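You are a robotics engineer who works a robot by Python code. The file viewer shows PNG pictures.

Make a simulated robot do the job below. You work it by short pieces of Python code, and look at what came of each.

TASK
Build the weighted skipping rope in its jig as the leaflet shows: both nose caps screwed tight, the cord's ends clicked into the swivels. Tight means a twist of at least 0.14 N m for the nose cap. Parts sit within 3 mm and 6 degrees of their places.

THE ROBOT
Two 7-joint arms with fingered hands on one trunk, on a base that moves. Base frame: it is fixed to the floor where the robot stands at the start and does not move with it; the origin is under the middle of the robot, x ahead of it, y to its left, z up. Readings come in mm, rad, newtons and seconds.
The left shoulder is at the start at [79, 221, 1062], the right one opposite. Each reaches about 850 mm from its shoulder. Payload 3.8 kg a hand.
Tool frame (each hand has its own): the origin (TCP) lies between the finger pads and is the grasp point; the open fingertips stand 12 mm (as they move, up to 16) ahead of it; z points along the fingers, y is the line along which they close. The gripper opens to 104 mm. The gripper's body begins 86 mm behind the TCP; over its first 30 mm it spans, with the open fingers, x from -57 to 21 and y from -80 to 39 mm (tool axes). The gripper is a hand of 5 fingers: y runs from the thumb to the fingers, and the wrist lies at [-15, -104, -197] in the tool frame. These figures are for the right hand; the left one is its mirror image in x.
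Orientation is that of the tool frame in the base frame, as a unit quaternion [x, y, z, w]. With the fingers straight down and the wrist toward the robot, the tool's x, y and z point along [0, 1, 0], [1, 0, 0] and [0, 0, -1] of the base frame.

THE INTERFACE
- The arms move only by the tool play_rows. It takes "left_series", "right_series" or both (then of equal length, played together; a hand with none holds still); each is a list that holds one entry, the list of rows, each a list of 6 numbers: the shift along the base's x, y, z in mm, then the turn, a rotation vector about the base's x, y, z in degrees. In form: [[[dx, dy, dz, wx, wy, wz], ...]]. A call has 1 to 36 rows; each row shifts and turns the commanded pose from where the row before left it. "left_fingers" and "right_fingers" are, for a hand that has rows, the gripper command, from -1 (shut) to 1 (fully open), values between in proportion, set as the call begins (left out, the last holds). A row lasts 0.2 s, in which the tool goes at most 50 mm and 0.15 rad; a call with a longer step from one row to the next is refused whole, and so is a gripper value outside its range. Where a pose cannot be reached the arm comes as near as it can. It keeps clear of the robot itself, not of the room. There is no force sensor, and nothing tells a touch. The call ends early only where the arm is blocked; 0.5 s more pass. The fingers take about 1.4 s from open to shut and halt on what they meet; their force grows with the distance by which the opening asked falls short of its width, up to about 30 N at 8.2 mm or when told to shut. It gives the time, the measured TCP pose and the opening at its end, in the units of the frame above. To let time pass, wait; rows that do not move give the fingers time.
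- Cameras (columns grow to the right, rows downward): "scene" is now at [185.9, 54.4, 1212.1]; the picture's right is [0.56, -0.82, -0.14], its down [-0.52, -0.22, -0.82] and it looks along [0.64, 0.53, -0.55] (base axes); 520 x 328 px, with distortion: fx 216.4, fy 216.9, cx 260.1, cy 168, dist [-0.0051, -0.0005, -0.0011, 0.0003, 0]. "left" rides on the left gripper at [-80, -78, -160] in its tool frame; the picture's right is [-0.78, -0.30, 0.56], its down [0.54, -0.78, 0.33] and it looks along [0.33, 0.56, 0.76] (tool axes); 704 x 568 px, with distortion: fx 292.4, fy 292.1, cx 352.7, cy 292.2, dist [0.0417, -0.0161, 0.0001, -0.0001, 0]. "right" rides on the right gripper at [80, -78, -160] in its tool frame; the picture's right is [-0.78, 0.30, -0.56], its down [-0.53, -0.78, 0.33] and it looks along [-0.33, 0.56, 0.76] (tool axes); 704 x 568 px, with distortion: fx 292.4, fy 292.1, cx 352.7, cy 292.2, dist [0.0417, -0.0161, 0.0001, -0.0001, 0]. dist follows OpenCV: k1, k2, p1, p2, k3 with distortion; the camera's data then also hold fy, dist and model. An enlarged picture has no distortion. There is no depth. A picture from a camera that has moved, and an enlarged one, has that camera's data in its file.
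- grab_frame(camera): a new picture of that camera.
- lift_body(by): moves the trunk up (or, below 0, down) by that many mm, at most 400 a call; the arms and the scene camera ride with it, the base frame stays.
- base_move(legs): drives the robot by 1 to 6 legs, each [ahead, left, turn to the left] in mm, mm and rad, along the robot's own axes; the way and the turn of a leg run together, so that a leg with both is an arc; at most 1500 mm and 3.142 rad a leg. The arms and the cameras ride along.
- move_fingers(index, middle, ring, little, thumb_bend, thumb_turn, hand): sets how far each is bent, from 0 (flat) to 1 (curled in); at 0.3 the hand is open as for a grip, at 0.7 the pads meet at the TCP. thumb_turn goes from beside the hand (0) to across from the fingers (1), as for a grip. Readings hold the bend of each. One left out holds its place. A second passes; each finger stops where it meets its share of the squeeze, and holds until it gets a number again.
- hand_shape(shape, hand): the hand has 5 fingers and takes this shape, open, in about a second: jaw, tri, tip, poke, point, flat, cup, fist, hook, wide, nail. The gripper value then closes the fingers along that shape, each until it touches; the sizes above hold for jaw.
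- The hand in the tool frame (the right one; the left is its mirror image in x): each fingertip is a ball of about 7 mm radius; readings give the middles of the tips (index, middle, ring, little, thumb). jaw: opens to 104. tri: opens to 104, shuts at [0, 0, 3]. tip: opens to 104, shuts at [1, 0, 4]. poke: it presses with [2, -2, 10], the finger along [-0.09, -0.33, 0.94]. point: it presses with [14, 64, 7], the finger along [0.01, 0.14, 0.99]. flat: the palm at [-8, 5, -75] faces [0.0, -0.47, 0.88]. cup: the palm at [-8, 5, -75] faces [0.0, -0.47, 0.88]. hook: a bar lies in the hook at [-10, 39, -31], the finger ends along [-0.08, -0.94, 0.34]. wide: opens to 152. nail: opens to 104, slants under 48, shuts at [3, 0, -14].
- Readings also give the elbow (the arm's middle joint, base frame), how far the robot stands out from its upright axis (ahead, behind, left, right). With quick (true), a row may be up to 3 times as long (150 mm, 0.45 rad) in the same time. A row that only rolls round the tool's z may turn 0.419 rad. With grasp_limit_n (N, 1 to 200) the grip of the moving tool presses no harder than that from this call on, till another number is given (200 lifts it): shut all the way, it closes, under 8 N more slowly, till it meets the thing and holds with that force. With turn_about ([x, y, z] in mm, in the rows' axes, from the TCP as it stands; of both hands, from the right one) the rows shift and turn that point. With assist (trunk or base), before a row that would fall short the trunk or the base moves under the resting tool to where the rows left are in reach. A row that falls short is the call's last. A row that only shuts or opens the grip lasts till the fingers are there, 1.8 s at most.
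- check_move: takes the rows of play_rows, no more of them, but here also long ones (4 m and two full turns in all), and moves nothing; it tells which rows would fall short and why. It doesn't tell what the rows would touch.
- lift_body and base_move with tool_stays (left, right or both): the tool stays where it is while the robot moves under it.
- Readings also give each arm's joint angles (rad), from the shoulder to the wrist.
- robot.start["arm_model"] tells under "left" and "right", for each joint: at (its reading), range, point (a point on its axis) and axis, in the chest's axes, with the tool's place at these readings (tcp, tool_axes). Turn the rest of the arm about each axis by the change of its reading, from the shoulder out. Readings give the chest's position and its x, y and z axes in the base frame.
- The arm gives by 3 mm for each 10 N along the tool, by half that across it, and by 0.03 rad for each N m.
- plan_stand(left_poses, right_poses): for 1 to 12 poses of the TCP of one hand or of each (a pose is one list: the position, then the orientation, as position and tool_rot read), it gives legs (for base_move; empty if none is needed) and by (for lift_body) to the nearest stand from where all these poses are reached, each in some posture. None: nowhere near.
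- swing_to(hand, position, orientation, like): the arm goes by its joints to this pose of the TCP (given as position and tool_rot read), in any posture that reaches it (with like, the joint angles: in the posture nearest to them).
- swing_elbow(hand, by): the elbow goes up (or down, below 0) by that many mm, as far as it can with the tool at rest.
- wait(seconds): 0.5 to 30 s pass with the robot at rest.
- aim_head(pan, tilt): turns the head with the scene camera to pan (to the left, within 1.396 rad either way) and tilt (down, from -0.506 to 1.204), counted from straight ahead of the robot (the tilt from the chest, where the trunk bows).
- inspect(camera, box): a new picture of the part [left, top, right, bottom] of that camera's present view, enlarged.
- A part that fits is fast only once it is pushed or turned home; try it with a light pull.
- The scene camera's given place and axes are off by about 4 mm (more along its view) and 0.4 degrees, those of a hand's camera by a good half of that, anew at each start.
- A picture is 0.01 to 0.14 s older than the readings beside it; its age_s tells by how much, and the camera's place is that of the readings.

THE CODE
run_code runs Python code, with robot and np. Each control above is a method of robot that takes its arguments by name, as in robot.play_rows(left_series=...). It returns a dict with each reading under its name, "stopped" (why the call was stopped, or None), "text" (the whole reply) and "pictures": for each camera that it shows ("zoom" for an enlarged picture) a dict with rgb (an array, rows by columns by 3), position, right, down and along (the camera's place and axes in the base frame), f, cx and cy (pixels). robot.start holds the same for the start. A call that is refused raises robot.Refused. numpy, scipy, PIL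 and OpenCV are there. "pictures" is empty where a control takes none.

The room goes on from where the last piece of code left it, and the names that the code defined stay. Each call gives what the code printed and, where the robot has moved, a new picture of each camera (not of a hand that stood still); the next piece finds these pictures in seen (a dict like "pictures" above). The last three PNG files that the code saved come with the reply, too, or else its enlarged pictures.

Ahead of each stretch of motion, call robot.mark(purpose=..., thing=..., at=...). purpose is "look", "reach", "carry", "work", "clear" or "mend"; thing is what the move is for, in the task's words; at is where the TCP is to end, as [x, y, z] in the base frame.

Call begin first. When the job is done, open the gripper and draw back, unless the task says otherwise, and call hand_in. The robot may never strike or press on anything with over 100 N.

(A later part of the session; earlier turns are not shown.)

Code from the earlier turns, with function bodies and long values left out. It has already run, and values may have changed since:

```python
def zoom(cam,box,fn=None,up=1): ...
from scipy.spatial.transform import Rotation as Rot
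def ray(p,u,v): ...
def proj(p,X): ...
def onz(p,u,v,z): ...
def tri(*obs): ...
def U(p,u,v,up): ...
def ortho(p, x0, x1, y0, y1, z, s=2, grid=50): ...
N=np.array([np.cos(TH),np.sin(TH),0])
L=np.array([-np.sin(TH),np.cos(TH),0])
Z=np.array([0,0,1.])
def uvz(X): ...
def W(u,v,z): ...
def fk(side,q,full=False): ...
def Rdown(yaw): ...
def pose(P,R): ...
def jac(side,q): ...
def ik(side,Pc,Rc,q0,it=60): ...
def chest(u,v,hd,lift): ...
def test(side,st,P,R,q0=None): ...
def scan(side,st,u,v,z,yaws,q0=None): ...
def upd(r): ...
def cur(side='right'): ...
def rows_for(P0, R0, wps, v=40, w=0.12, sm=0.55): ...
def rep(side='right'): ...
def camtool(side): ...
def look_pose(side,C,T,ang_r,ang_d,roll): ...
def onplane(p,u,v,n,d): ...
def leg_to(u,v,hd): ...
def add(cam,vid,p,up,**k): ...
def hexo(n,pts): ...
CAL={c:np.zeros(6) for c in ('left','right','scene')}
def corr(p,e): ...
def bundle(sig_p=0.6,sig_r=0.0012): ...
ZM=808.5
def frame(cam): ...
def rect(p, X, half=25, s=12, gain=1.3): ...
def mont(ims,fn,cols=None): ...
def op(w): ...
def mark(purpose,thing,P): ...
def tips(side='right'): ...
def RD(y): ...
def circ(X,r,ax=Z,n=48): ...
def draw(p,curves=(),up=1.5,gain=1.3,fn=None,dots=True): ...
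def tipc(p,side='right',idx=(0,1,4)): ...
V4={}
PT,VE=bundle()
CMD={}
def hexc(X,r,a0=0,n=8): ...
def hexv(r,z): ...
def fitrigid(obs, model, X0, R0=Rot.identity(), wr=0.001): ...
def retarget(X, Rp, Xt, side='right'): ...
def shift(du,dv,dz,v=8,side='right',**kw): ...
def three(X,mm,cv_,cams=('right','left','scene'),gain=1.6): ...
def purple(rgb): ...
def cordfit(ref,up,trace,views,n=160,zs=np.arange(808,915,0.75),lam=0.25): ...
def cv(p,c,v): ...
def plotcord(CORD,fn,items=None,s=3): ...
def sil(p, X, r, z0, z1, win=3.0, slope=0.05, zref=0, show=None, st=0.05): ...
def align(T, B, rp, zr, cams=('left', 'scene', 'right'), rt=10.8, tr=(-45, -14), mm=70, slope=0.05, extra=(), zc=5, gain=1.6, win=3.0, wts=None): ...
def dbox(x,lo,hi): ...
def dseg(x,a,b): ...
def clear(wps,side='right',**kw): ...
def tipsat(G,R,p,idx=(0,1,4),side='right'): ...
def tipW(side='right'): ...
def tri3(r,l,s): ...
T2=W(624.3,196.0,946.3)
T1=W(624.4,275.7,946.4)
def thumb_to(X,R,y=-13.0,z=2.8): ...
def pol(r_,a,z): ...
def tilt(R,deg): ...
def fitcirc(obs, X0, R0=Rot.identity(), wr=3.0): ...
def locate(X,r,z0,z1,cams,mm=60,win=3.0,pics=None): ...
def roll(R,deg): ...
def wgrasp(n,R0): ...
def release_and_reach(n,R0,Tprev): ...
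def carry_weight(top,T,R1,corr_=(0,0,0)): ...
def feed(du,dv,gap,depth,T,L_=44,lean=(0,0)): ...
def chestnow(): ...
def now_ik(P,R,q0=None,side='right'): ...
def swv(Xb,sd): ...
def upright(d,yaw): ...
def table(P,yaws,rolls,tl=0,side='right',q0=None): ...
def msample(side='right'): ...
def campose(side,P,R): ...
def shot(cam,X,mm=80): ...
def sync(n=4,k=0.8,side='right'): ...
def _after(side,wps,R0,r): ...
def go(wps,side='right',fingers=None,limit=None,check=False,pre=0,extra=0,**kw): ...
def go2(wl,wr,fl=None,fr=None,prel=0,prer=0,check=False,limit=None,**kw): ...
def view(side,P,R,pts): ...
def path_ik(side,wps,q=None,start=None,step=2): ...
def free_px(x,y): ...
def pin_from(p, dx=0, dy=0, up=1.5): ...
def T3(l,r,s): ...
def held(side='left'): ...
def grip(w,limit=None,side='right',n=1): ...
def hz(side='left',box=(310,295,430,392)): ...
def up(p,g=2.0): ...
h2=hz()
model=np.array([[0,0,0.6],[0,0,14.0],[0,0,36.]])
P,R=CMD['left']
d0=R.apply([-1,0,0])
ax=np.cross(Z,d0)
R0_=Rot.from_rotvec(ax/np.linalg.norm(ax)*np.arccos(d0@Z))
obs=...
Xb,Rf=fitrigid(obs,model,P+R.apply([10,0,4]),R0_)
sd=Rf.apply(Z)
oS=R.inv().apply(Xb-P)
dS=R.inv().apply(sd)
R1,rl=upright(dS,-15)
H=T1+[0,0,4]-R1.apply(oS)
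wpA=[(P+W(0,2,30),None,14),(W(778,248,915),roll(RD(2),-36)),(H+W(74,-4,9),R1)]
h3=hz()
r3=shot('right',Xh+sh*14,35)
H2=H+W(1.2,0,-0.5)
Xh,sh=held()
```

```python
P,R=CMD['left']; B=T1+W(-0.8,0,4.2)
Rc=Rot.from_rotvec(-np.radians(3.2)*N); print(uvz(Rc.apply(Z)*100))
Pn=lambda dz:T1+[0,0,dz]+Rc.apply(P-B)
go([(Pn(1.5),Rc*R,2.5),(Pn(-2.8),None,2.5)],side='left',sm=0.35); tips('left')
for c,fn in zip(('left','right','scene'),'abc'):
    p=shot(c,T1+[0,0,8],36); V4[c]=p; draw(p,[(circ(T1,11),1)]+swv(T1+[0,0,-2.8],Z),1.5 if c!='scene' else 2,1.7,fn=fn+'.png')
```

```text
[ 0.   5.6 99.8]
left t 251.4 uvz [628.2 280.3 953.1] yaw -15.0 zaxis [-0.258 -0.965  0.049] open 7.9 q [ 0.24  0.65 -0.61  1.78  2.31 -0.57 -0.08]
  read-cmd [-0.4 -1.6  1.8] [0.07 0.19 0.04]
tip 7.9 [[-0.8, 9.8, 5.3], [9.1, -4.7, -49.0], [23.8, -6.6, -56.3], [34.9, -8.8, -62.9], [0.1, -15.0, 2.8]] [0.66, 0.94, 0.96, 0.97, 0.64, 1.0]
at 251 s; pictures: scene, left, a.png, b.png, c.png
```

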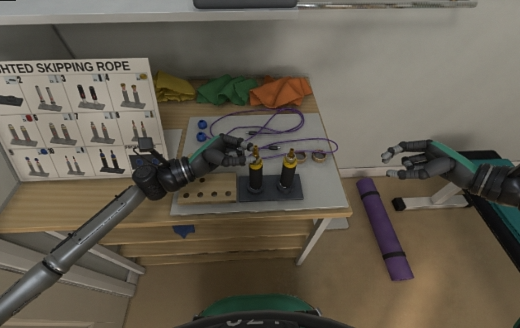

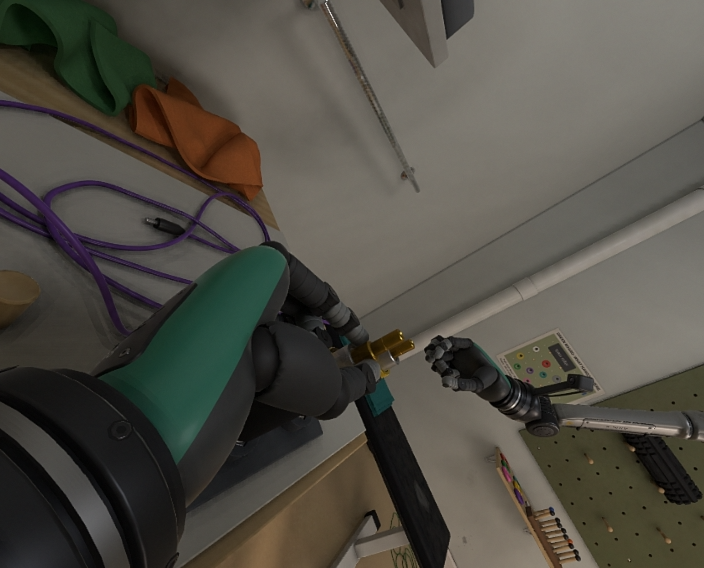

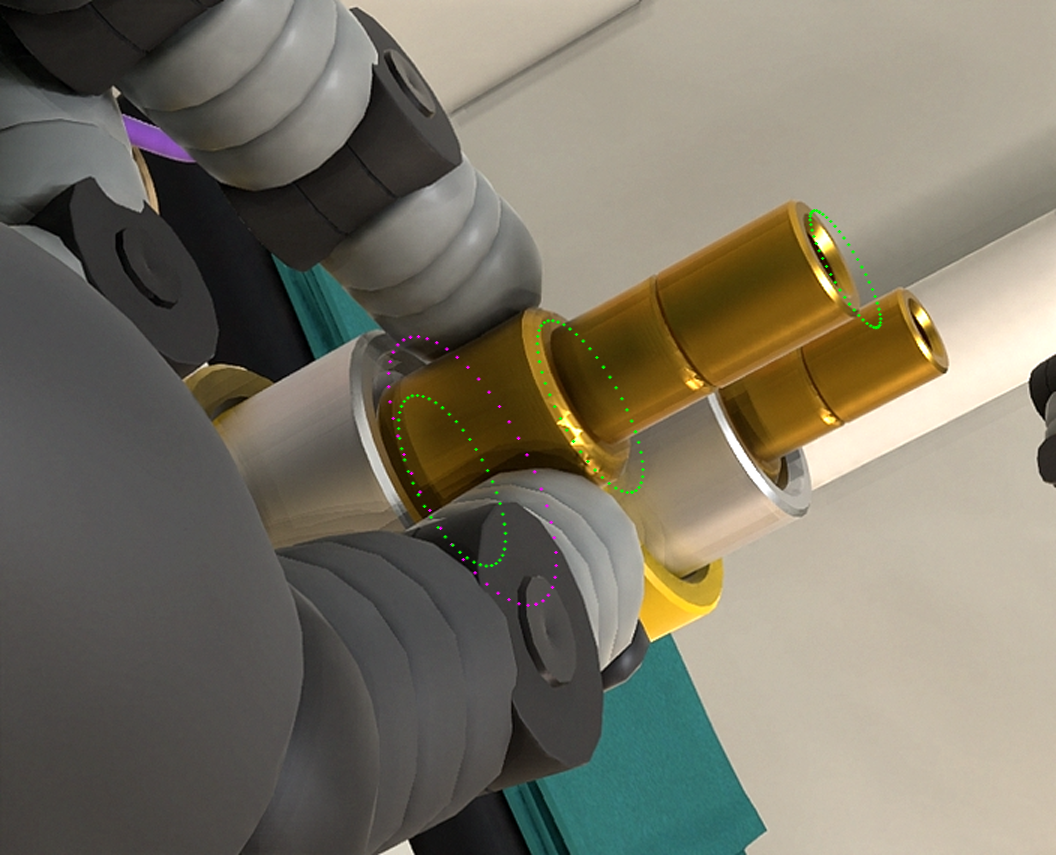

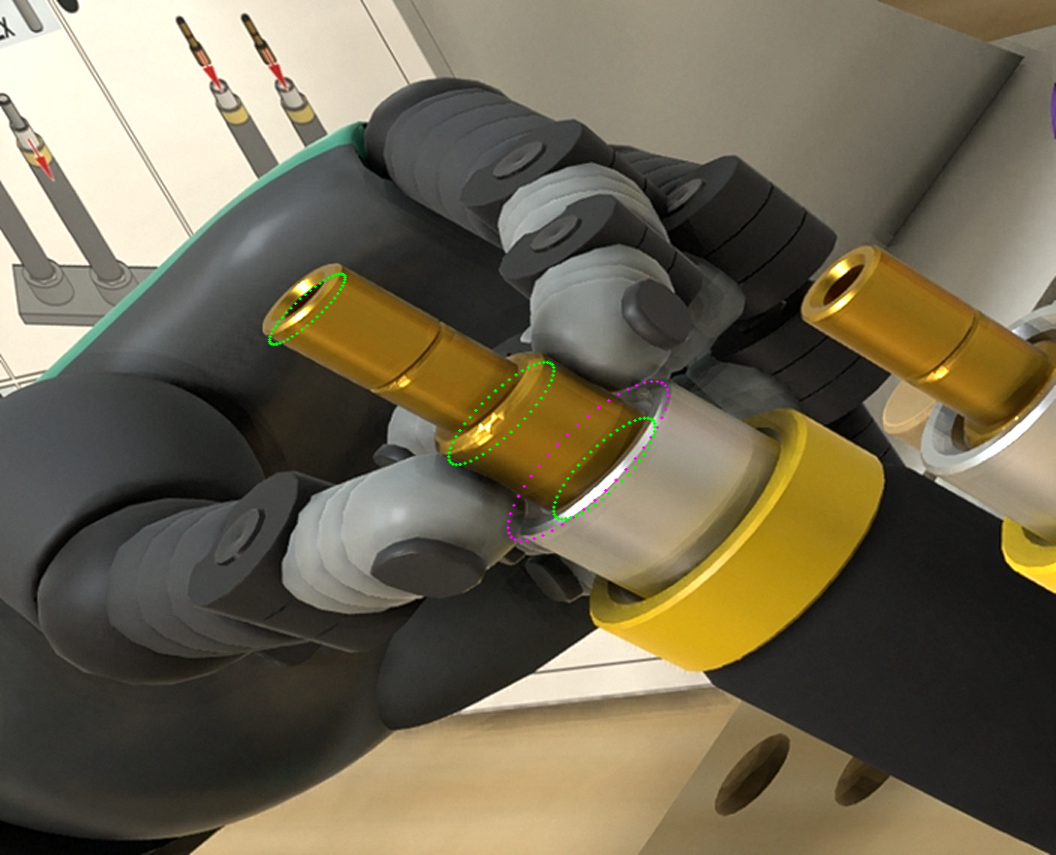

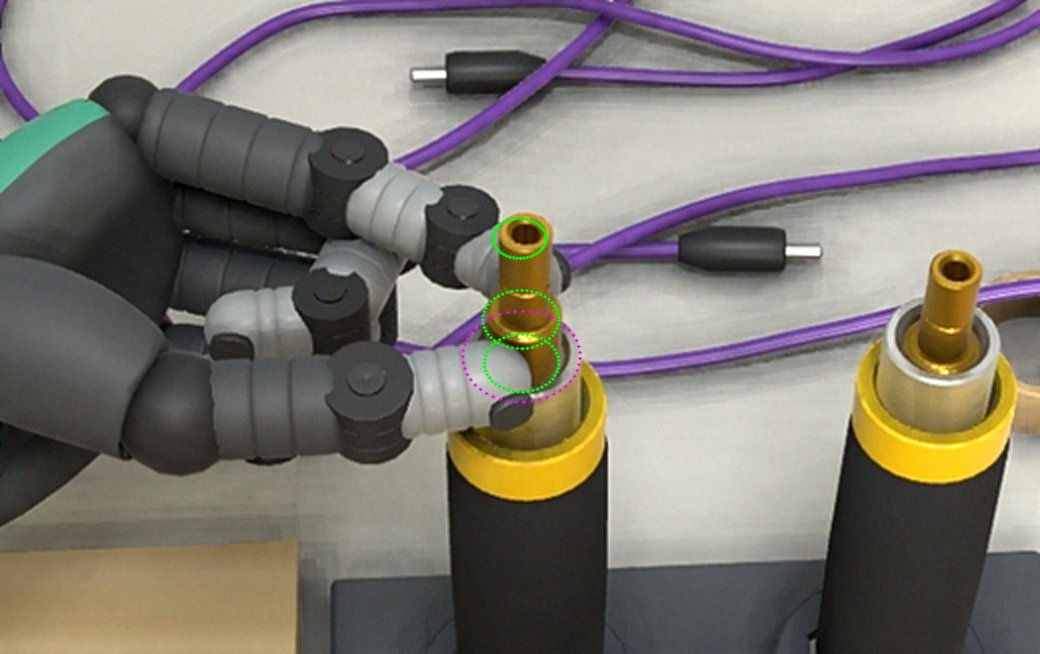

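```python
mark('clear','swivel',CMD['left'][0]); grip(24,limit=200,side='left')
ims=[]
for c in ('left','right'):
    p=shot(c,T1+[0,0,8],40); ims.append(draw(p,[],1,1.7))
mont(ims,'a.png')
# the caps, seen from where the cameras now are
p=shot('scene',(PT['C1']+PT['C2'])/2,70); V4['scene']=p; draw(p,[circ(PT[n],6) for n in ('C1','C2')],2,1.6,fn='b.png')
p=shot('right',(PT['C1']+PT['C2'])/2,70); V4['right']=p; draw(p,[circ(PT[n],6) for n in ('C1','C2')],1.5,1.6,fn='c.png')
```

```text
left t 252.8 uvz [628.3 280.2 952.6] yaw -15.0 zaxis [-0.258 -0.965  0.049] open 23.6 q [ 0.24  0.65 -0.61  1.78  2.31 -0.57 -0.08]
tip 23.6 [[-0.1, 18.9, 3.8], [9.7, -4.1, -47.7], [23.8, -6.6, -56.3], [36.8, -7.4, -62.6], [0.0, -20.1, 3.2]] [0.6, 0.93, 0.95, 0.96, 0.61, 1.0]
at 253 s; pictures: scene, left, a.png, b.png, c.png
```

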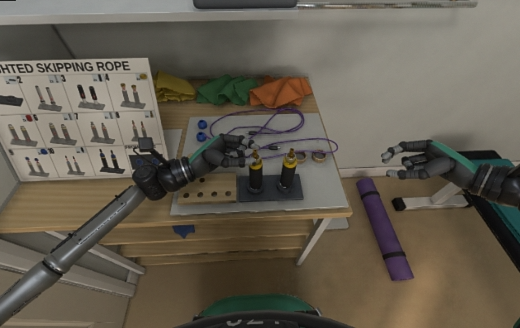

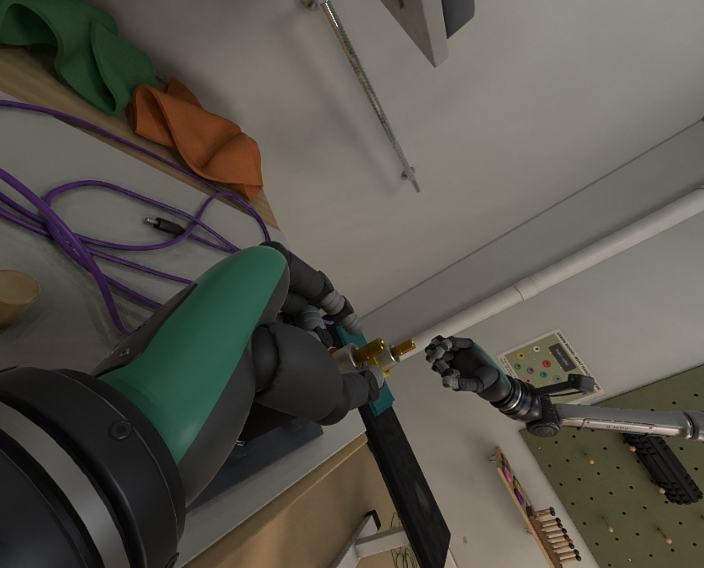

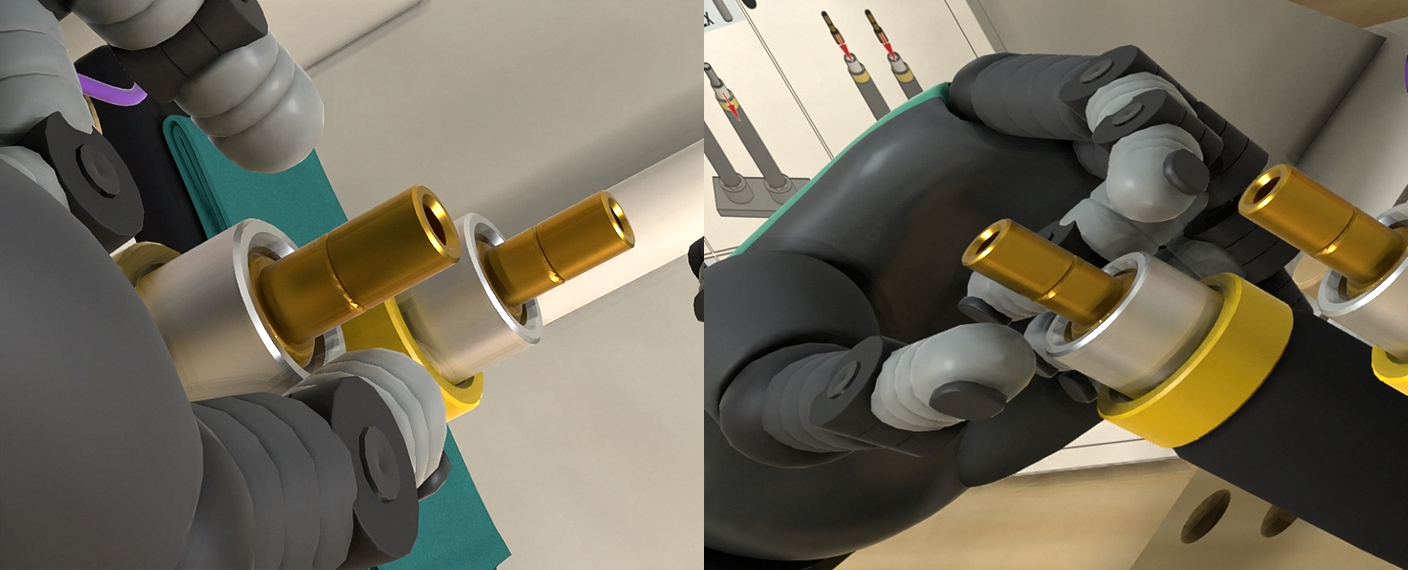

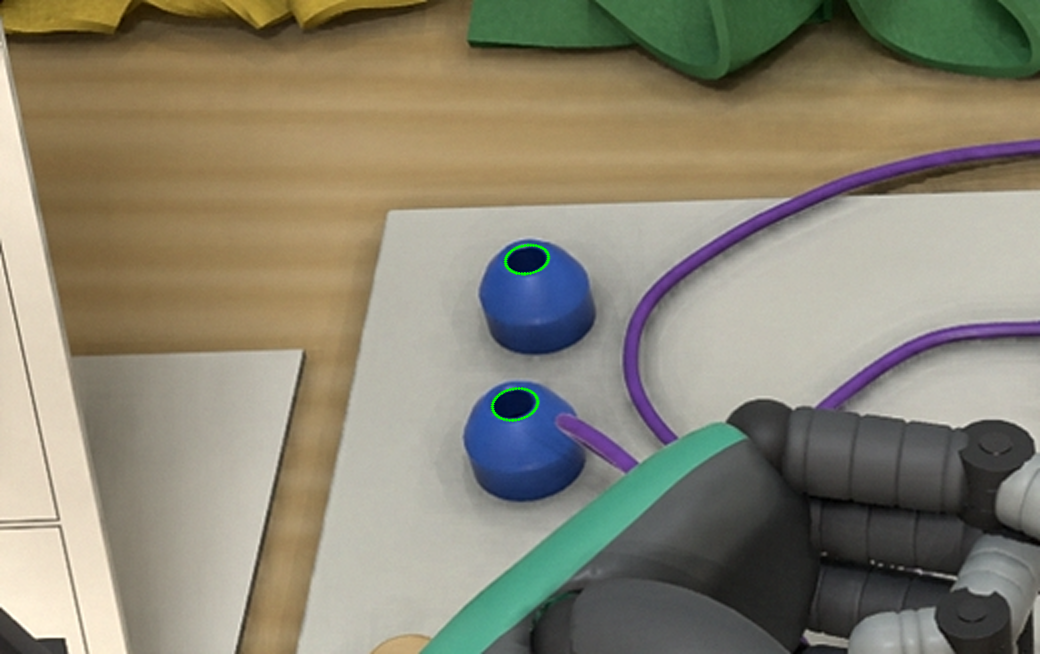

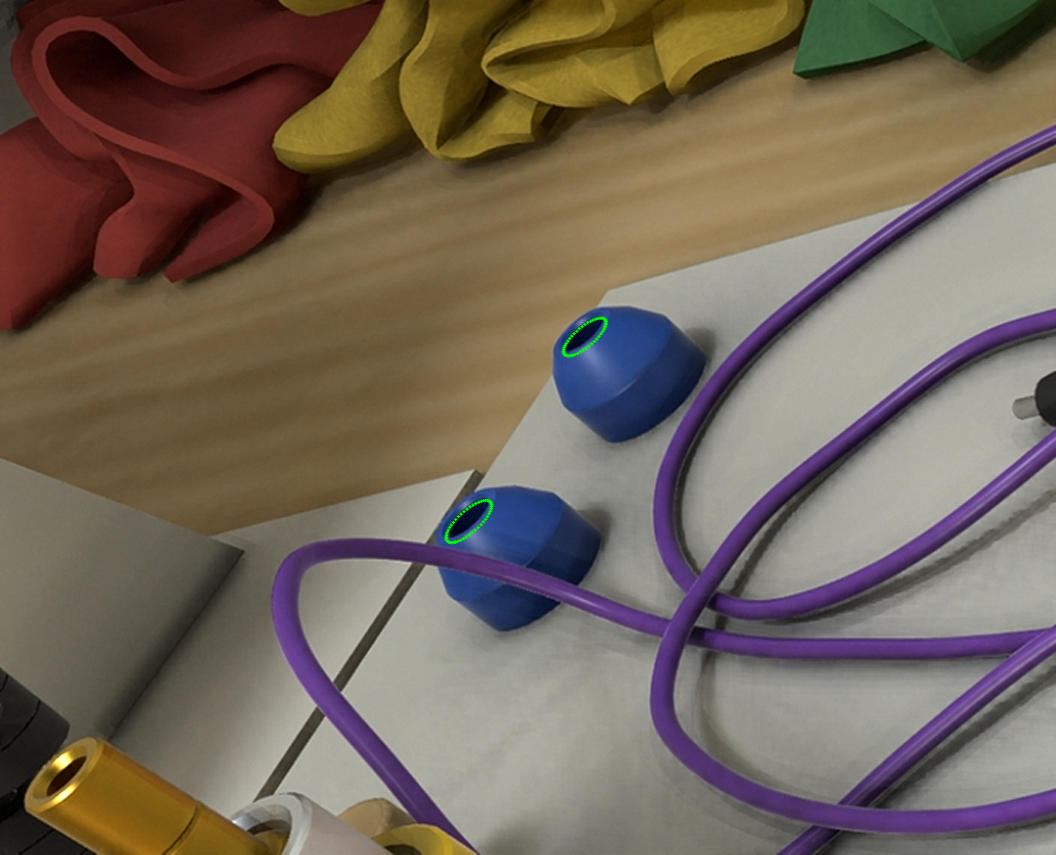

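```python
TOPZ=[970,970]
P,R=CMD['left']; Rc=RD(8); Hc=PT['C2']+W(0,-4,80)
wp=[(P+W(6,22,22),None,16),(W(700,335,990),roll(RD(0),-48)),(W(790,415,950),roll(RD(8),-8)),(Hc,Rc,25)]
clear(wp[1:],side='left'); go(wp,side='left',check=True)
print([p_.round() for p_ in path_ik('left',wp)[3]])
for y in (0,10,20,30):
    for n in ('C2','C1'):
        G=PT[n].copy(); G[2]=821; sv=CMD['left']; CMD['left']=(G+[0,0,60],RD(y)); print(n,y,end=' '); clear([(G,None)],side='left'); CMD['left']=sv
```

```text
clearance {'shelf': 78, 'tray': 106, 'leaflet': 21, 'handles': 17, 'other': 299, 'mat': 62}
19 rows: every row is in reach
[array([ 237.,  439., 1205.]), array([ 238.,  508., 1205.]), array([ 302.,  560., 1176.]), array([ 471.,  659., 1110.]), array([ 563.,  601., 1103.]), array([ 715.,  438., 1109.]), array([ 748.,  442., 1065.])]
C2 0 clearance {'shelf': 106, 'tray': 128, 'leaflet': 11, 'handles': 100, 'other': 348, 'mat': 36}
C1 0 clearance {'shelf': 52, 'tray': 78, 'leaflet': -1, 'handles': 151, 'other': 367, 'mat': 36}
C2 10 clearance {'shelf': 107, 'tray': 126, 'leaflet': 18, 'handles': 106, 'other': 339, 'mat': 36}
C1 10 clearance {'shelf': 53, 'tray': 75, 'leaflet': 15, 'handles': 149, 'other': 361, 'mat': 36}
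C2 20 clearance {'shelf': 103, 'tray': 124, 'leaflet': 22, 'handles': 100, 'other': 335, 'mat': 36}
C1 20 clearance {'shelf': 51, 'tray': 72, 'leaflet': 28, 'handles': 138, 'other': 360, 'mat': 36}
C2 30 clearance {'shelf': 89, 'tray': 114, 'leaflet': 27, 'handles': 89, 'other': 336, 'mat': 36}
C1 30 clearance {'shelf': 47, 'tray': 67, 'leaflet': 36, 'handles': 130, 'other': 362, 'mat': 36}
at 253 s; pictures: scene
```

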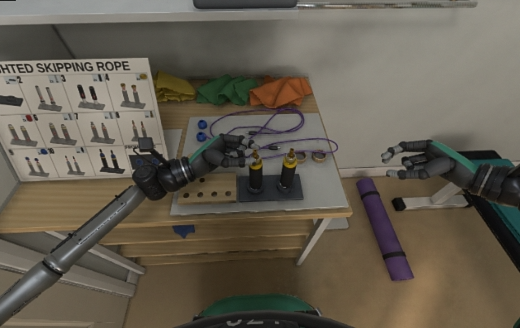

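```python
Rc=RD(12); wp[-1]=(Hc,Rc,25); wp[-2]=(W(788,410,950),roll(RD(10),-8))
G=PT['C2'].copy(); G[2]=821; mark('reach','nose cap',G)
go(wp,side='left'); sync(3,0.8,'left'); upd(robot.hand_shape(shape='tri',hand='left')); tips('left'); msample('left')
for c,fn in zip(('left','right','scene'),'abc'):
    p=shot(c,PT['C2']+W(-15,-15,5),85); V4[c]=p; draw(p,[circ(PT[n],6) for n in ('C1','C2')],1.5 if c!='scene' else 2,1.7,fn=fn+'.png')
```

```text
left t 257.1 uvz [821.6 436.8 911.8] yaw 12.3 zaxis [ 0.     0.003 -1.   ] open 24.0 q [ 1.32  0.64 -1.38  1.51  0.72 -1.25  1.18]
  read-cmd [ 1.1 -0.5  0.1] [0.16 0.04 0.32]
sync left [-0.1 -1.1  0.6] [0.12 0.07 0.14]
tri 94.1 [[-8.0, 55.6, 4.4], [10.2, 54.5, 4.3], [23.8, -6.6, -56.3], [36.8, -7.4, -62.6], [0.0, -58.1, 1.3]] [0.31, 0.34, 0.95, 0.96, 0.35, 0.98]
at 263 s; pictures: scene, left, a.png, b.png, c.png
```

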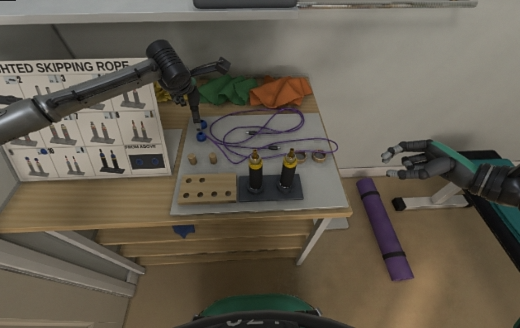

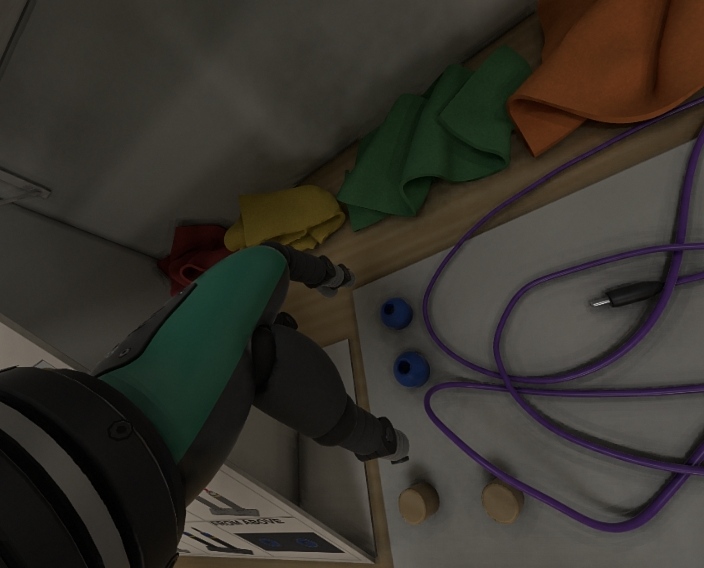

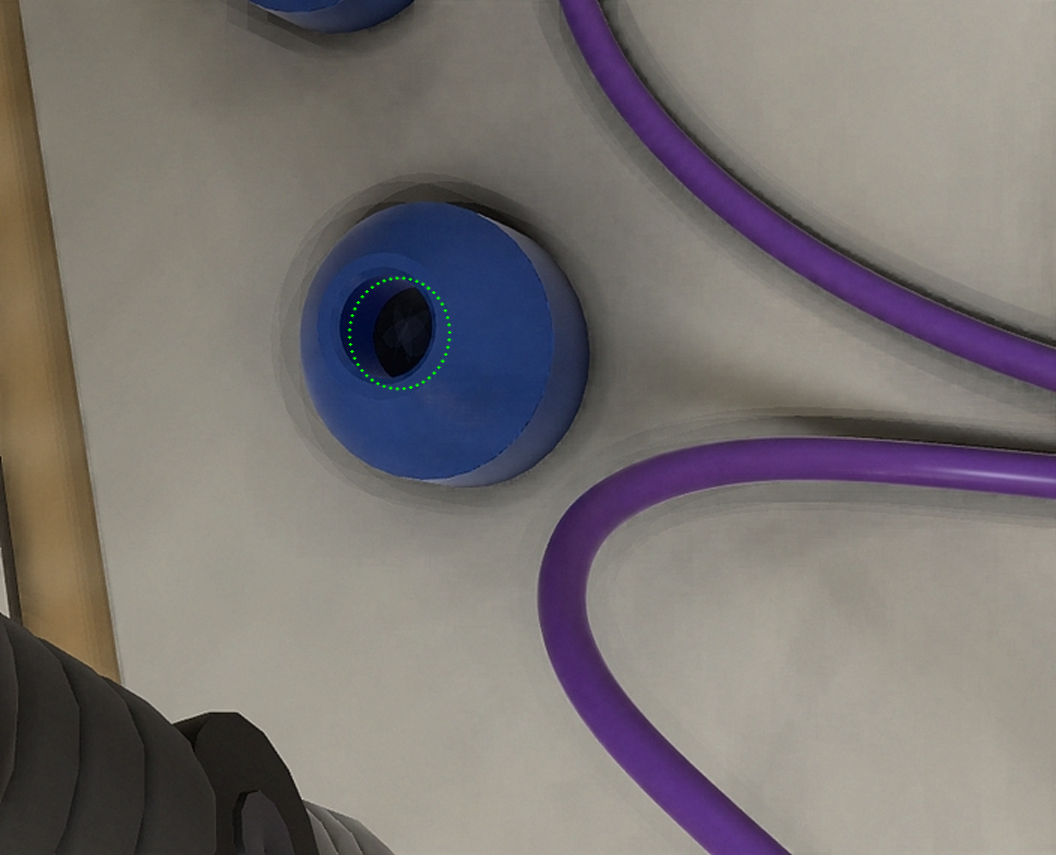

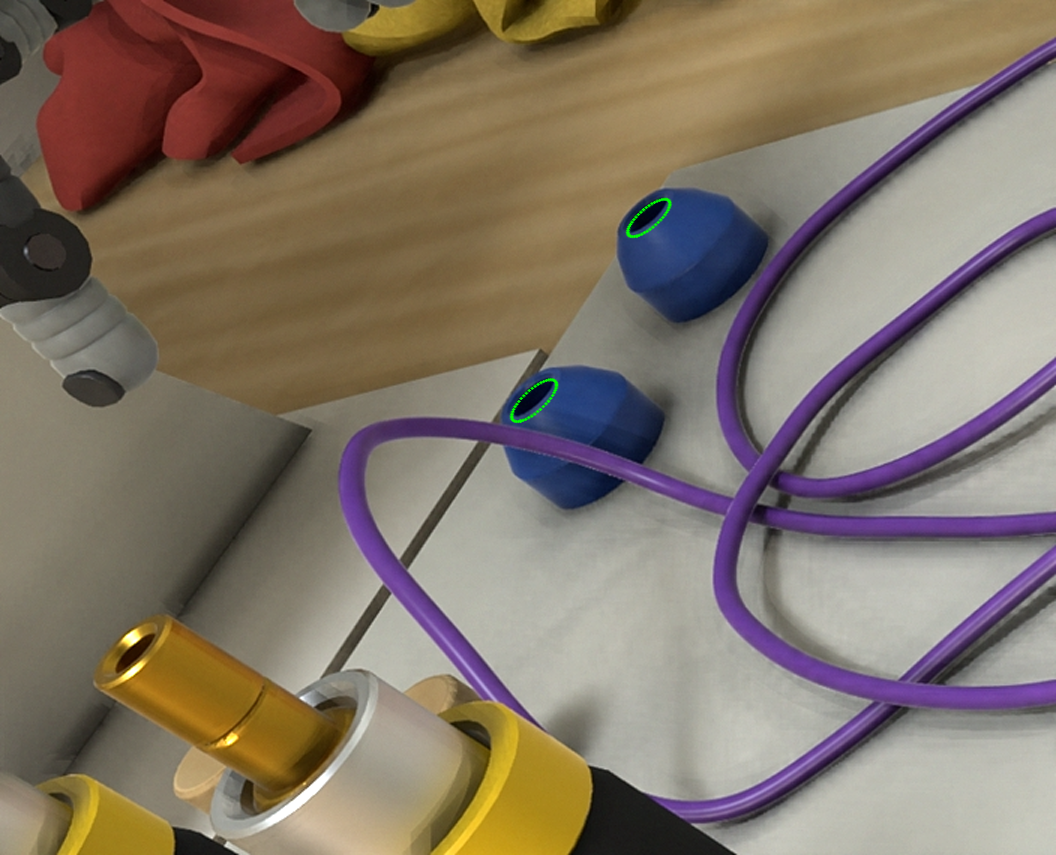

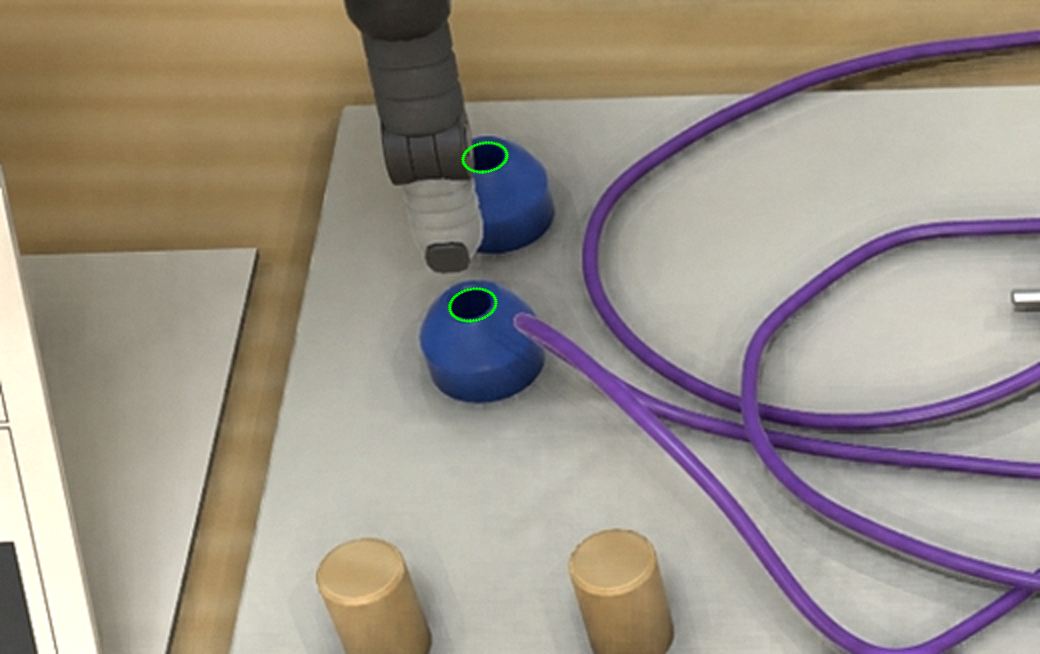

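```python
pl,pr,ps=V4['left'],V4['right'],V4['scene']
AR=cordfit(pr,1.5,[(720,502),(620,467),(520,440),(430,428),(375,435),(352,470),(358,520),(392,575),(445,640),(495,695)],[pl,ps],n=18,zs=np.arange(808,900,0.75))
print(np.round([uvz(x)-[0,0,ZM] for x in AR]).tolist())
def capm(B,ax=Z,r=14.8,h1=11,h2=23,r2=7.6): return [circ(B,r,ax),circ(B+ax*h1,r,ax),circ(B+ax*h2,r2,ax),circ(B+ax*h2,5.3,ax)]
C2t,e=T3((387,327),(534,400),(473,304)); print(uvz(C2t),e)
B=C2t.copy(); B[2]=ZM+0.3
for c,fn in zip(('left','right'),'ab'):
    p=shot(c,B+[0,0,12],30); draw(p,capm(B,h2=C2t[2]-B[2]),1.5,2.0,fn=fn+'.png')
```

```text
[[775.0, 352.0, 23.0], [782.0, 368.0, 22.0], [787.0, 381.0, 24.0], [800.0, 407.0, 18.0], [799.0, 412.0, 24.0], [798.0, 416.0, 30.0], [796.0, 420.0, 36.0], [792.0, 421.0, 43.0], [787.0, 420.0, 50.0], [778.0, 417.0, 57.0], [764.0, 404.0, 62.0], [751.0, 392.0, 63.0], [738.0, 373.0, 66.0], [726.0, 355.0, 67.0], [722.0, 351.0, 62.0], [717.0, 345.0, 59.0], [709.0, 333.0, 58.0], [702.0, 320.0, 58.0]]
[821.2 442.  831.4] [0.7, 0.2, 0.7]
at 268 s; pictures: a.png, b.png
```

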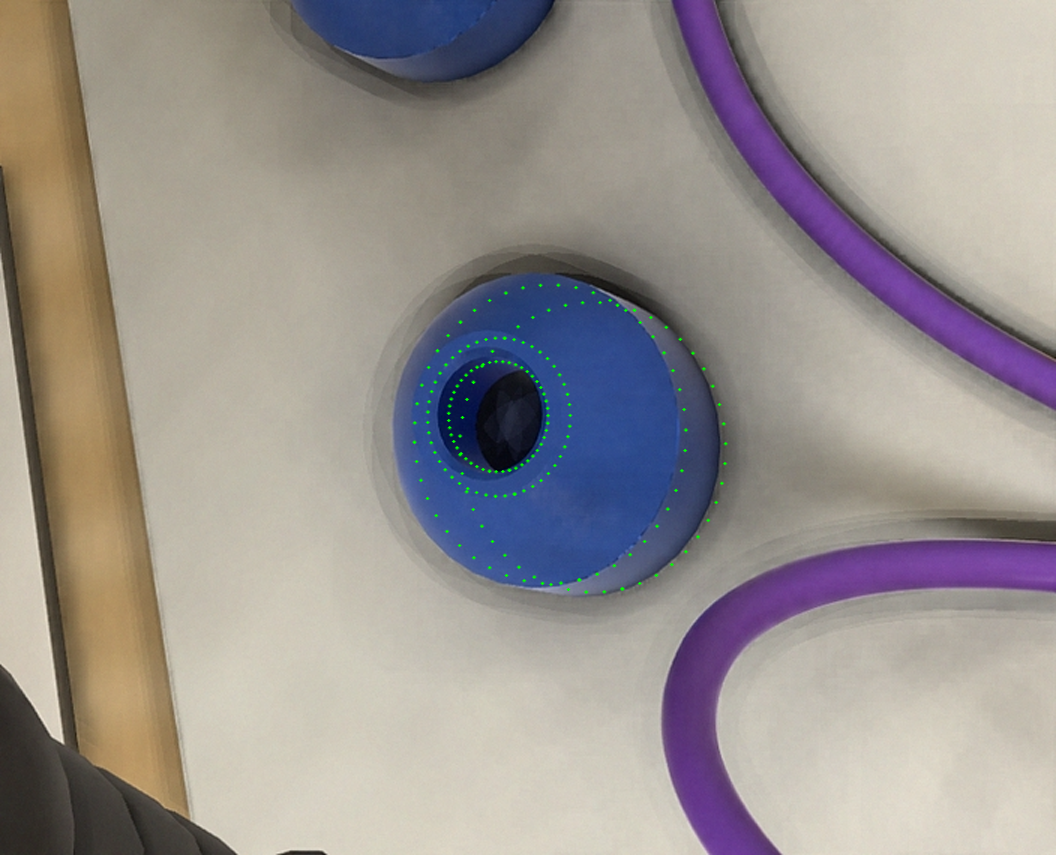

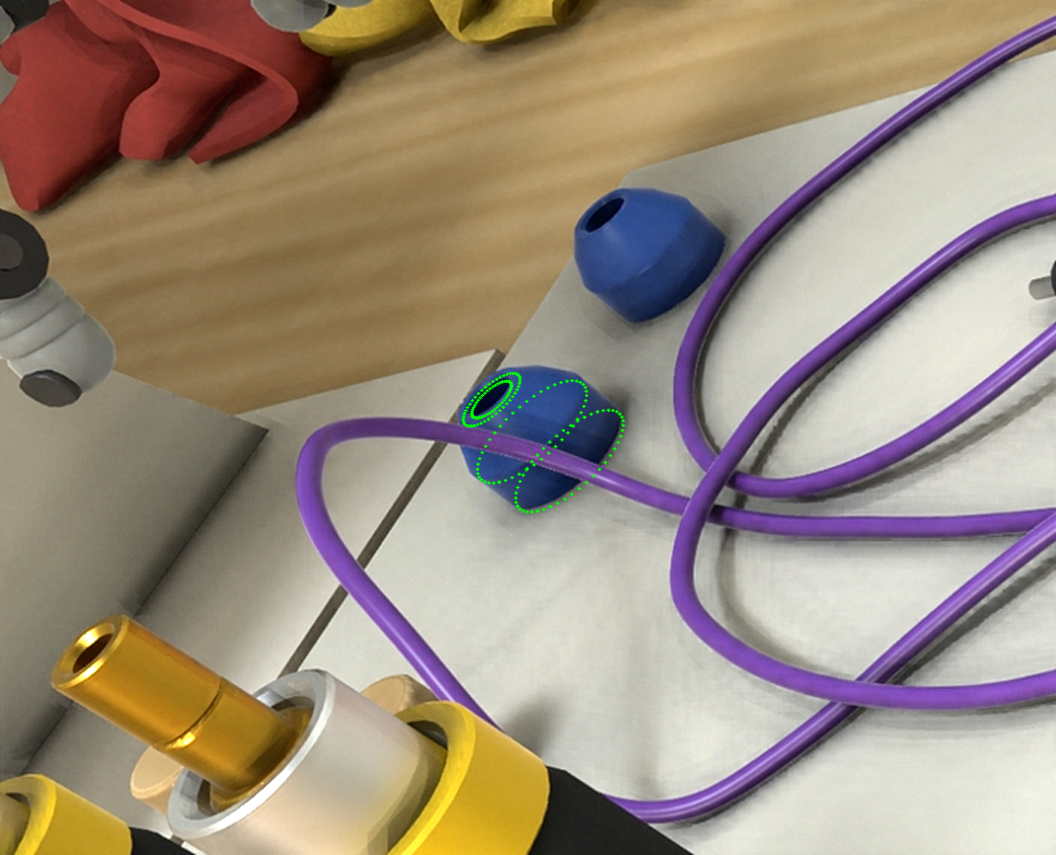

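```python
Cb=(C2t+PT['C2'])/2; Cb[2]=ZM+0.3
Rc=RD(6); G=Cb+[0,0,8.9]-Rc.apply([0.2,1.2,3.8])
wp=[(G+W(0,1,52),Rc,18),(G+[0,0,20],None,16),(G,None,8)]
mark('reach','nose cap',G); go(wp,side='left',fingers=op(37),pre=2); tips('left'); msample('left')
def capm(B,ax=Z,r=15.1,h1=12,h2=22.8,r2=7.8): return [circ(B,r,ax),circ(B+ax*h1,r,ax),circ(B+ax*h2,5.8,ax)]
for c,fn in zip(('left','right','scene'),'abc'):
    p=shot(c,Cb+[0,0,12],45); V4[c]=p; draw(p,capm(Cb)+tipc(p,'left'),1.5 if c!='scene' else 2,1.9,fn=fn+'.png')
```

```text
left t 271.6 uvz [819.1 441.6 820.9] yaw 6.0 zaxis [ 0.003 -0.    -1.   ] open 38.5 q [ 1.2   0.62 -1.45  1.39  0.64 -1.01  1.13]
  read-cmd [-0.5  0.2 -0.6] [ 0.03 -0.16 -0.04]
tri 38.5 [[-9.4, 26.1, 3.0], [8.5, 26.2, 3.4], [23.8, -6.6, -56.3], [36.8, -7.4, -62.6], [-0.5, -27.1, 3.4]] [0.56, 0.56, 0.95, 0.96, 0.55, 1.0]
at 272 s; pictures: scene, left, a.png, b.png, c.png
```

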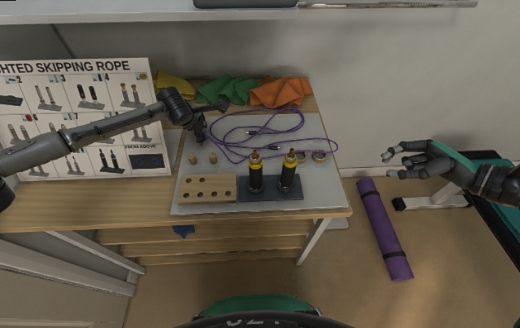

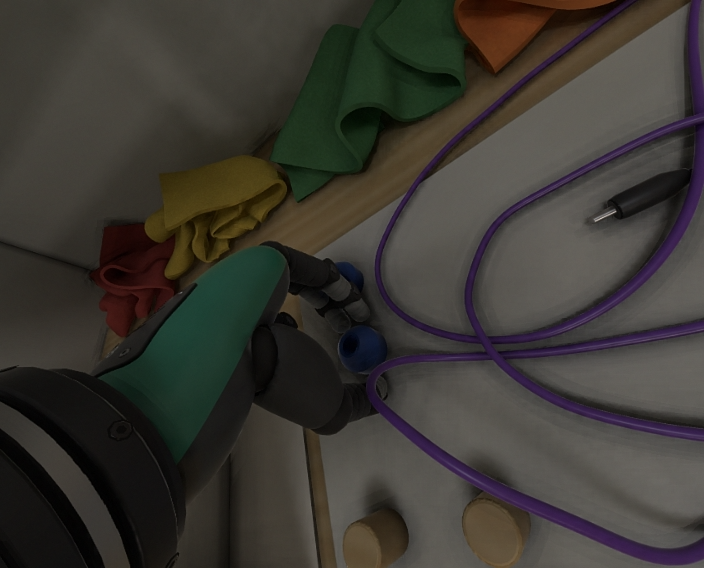

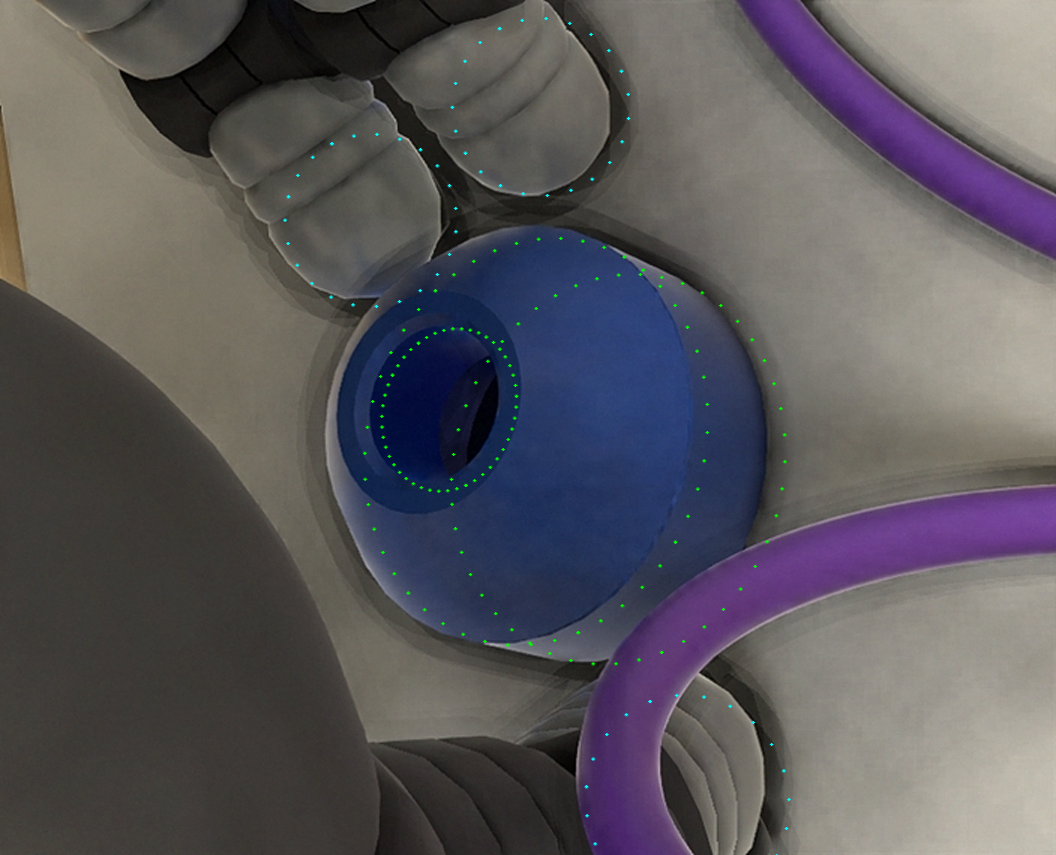

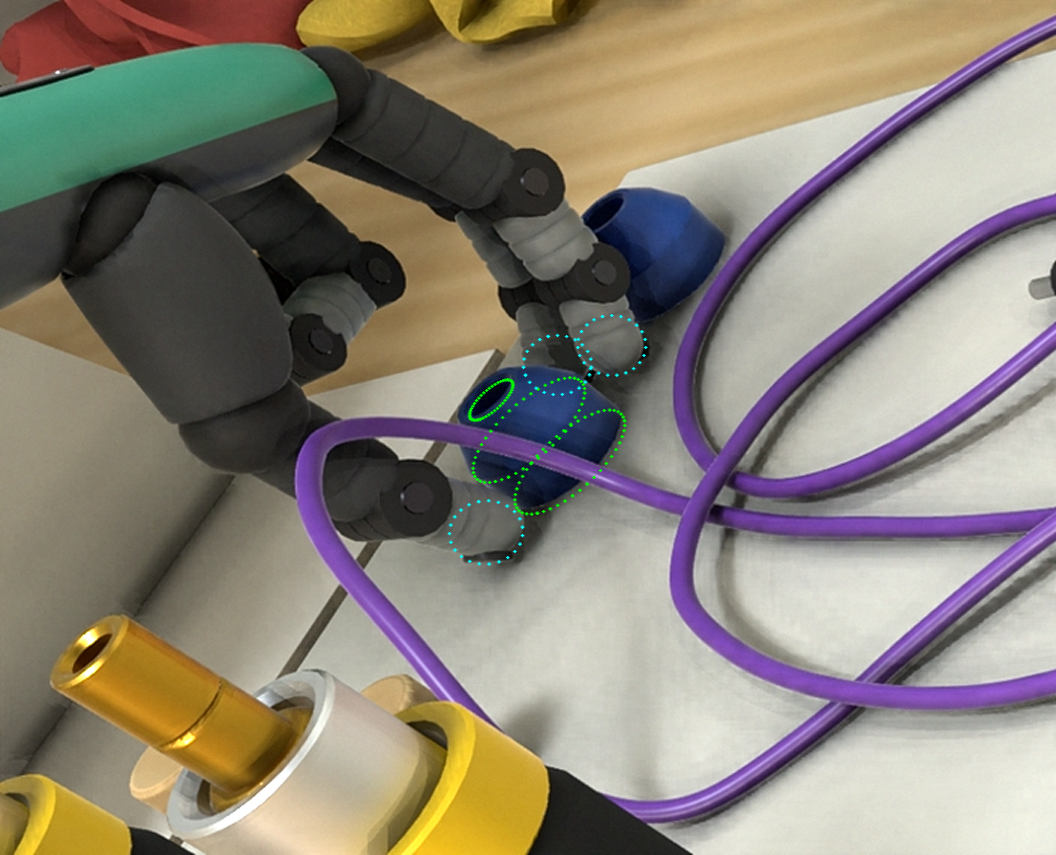

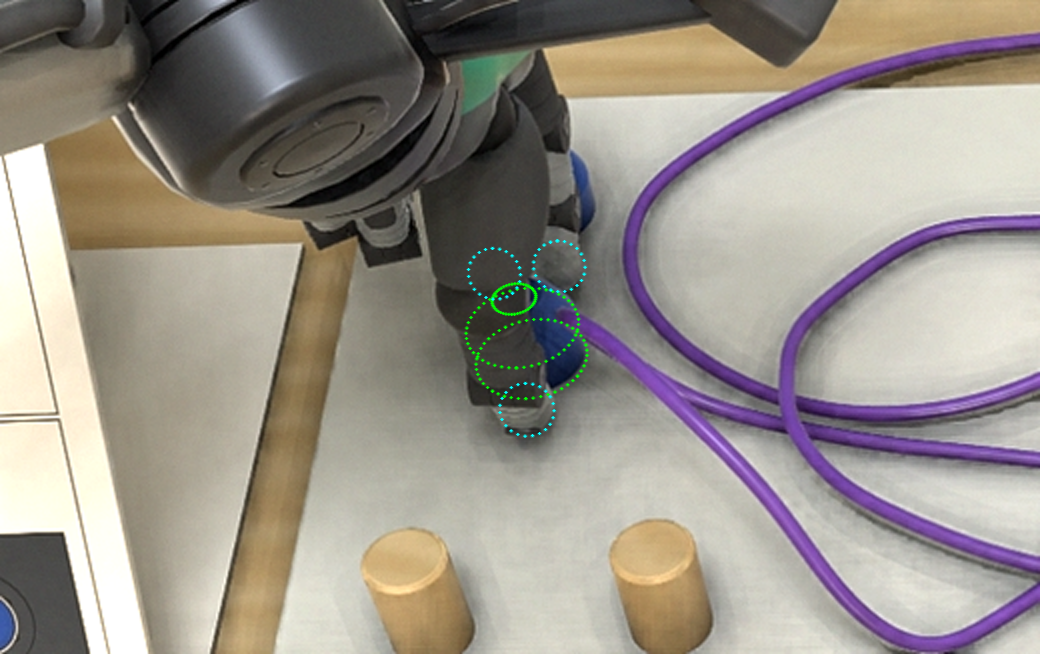

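```python
CAL['left']=CAL['left']+np.array([1.2,0.5,0,0,0,0])
grip(21,limit=14,side='left')
P,R=CMD['left']
for T,n in ((T1,'T1'),(T2,'T2')):
    G=T+[0,0,0]
    o=[]
    for seq in ([15,30,45,60,75,90,105],[0,-15,-30,-45,-60,-75,-90,-105]):
        q=path_ik('left',[(P+[0,0,120],None),(G,RD(10))])[0]
        for y in seq:
            q,m,_=now_ik(G,RD(y),q,'left'); o.append((y,round(m,2)))
    print(n,sorted(o))
for c,fn in zip(('left',),'a'):
    p=shot(c,Cb+[0,0,12],45); V4[c]=p; draw(p,capm(Cb,r=15.5)+tipc(p,'left'),1.5 if c!='scene' else 2,1.9,fn=fn+'.png')
```

```text
left t 272.7 uvz [818.9 441.5 821.1] yaw 6.0 zaxis [ 0.003 -0.    -1.   ] open 24.4 q [ 1.2   0.62 -1.45  1.4   0.64 -1.01  1.13]
tri 24.4 [[-9.3, 18.1, 4.4], [9.1, 19.5, 5.2], [25.0, -6.7, -56.6], [36.2, -7.6, -64.1], [0.2, -19.5, 2.8]] [0.61, 0.61, 0.96, 0.97, 0.6, 1.0]
T1 [(-105, np.float64(0.81)), (-90, np.float64(0.68)), (-75, np.float64(0.57)), (-60, np.float64(0.48)), (-45, np.float64(0.41)), (-30, np.float64(0.38)), (-15, np.float64(0.38)), (0, np.float64(0.41)), (15, np.float64(0.48)), (30, np.float64(0.44)), (45, np.float64(0.4)), (60, np.float64(0.36)), (75, np.float64(0.21)), (90, np.float64(0.09)), (105, np.float64(0.0))]
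T2 [(-105, np.float64(0.77)), (-90, np.float64(0.82)), (-75, np.float64(0.71)), (-60, np.float64(0.63)), (-45, np.float64(0.57)), (-30, np.float64(0.56)), (-15, np.float64(0.58)), (0, np.float64(0.56)), (15, np.float64(0.47)), (30, np.float64(0.36)), (45, np.float64(0.27)), (60, np.float64(0.19)), (75, np.float64(0.12)), (90, np.float64(0.06)), (105, np.float64(0.0))]
at 273 s; pictures: scene, left, a.png
```

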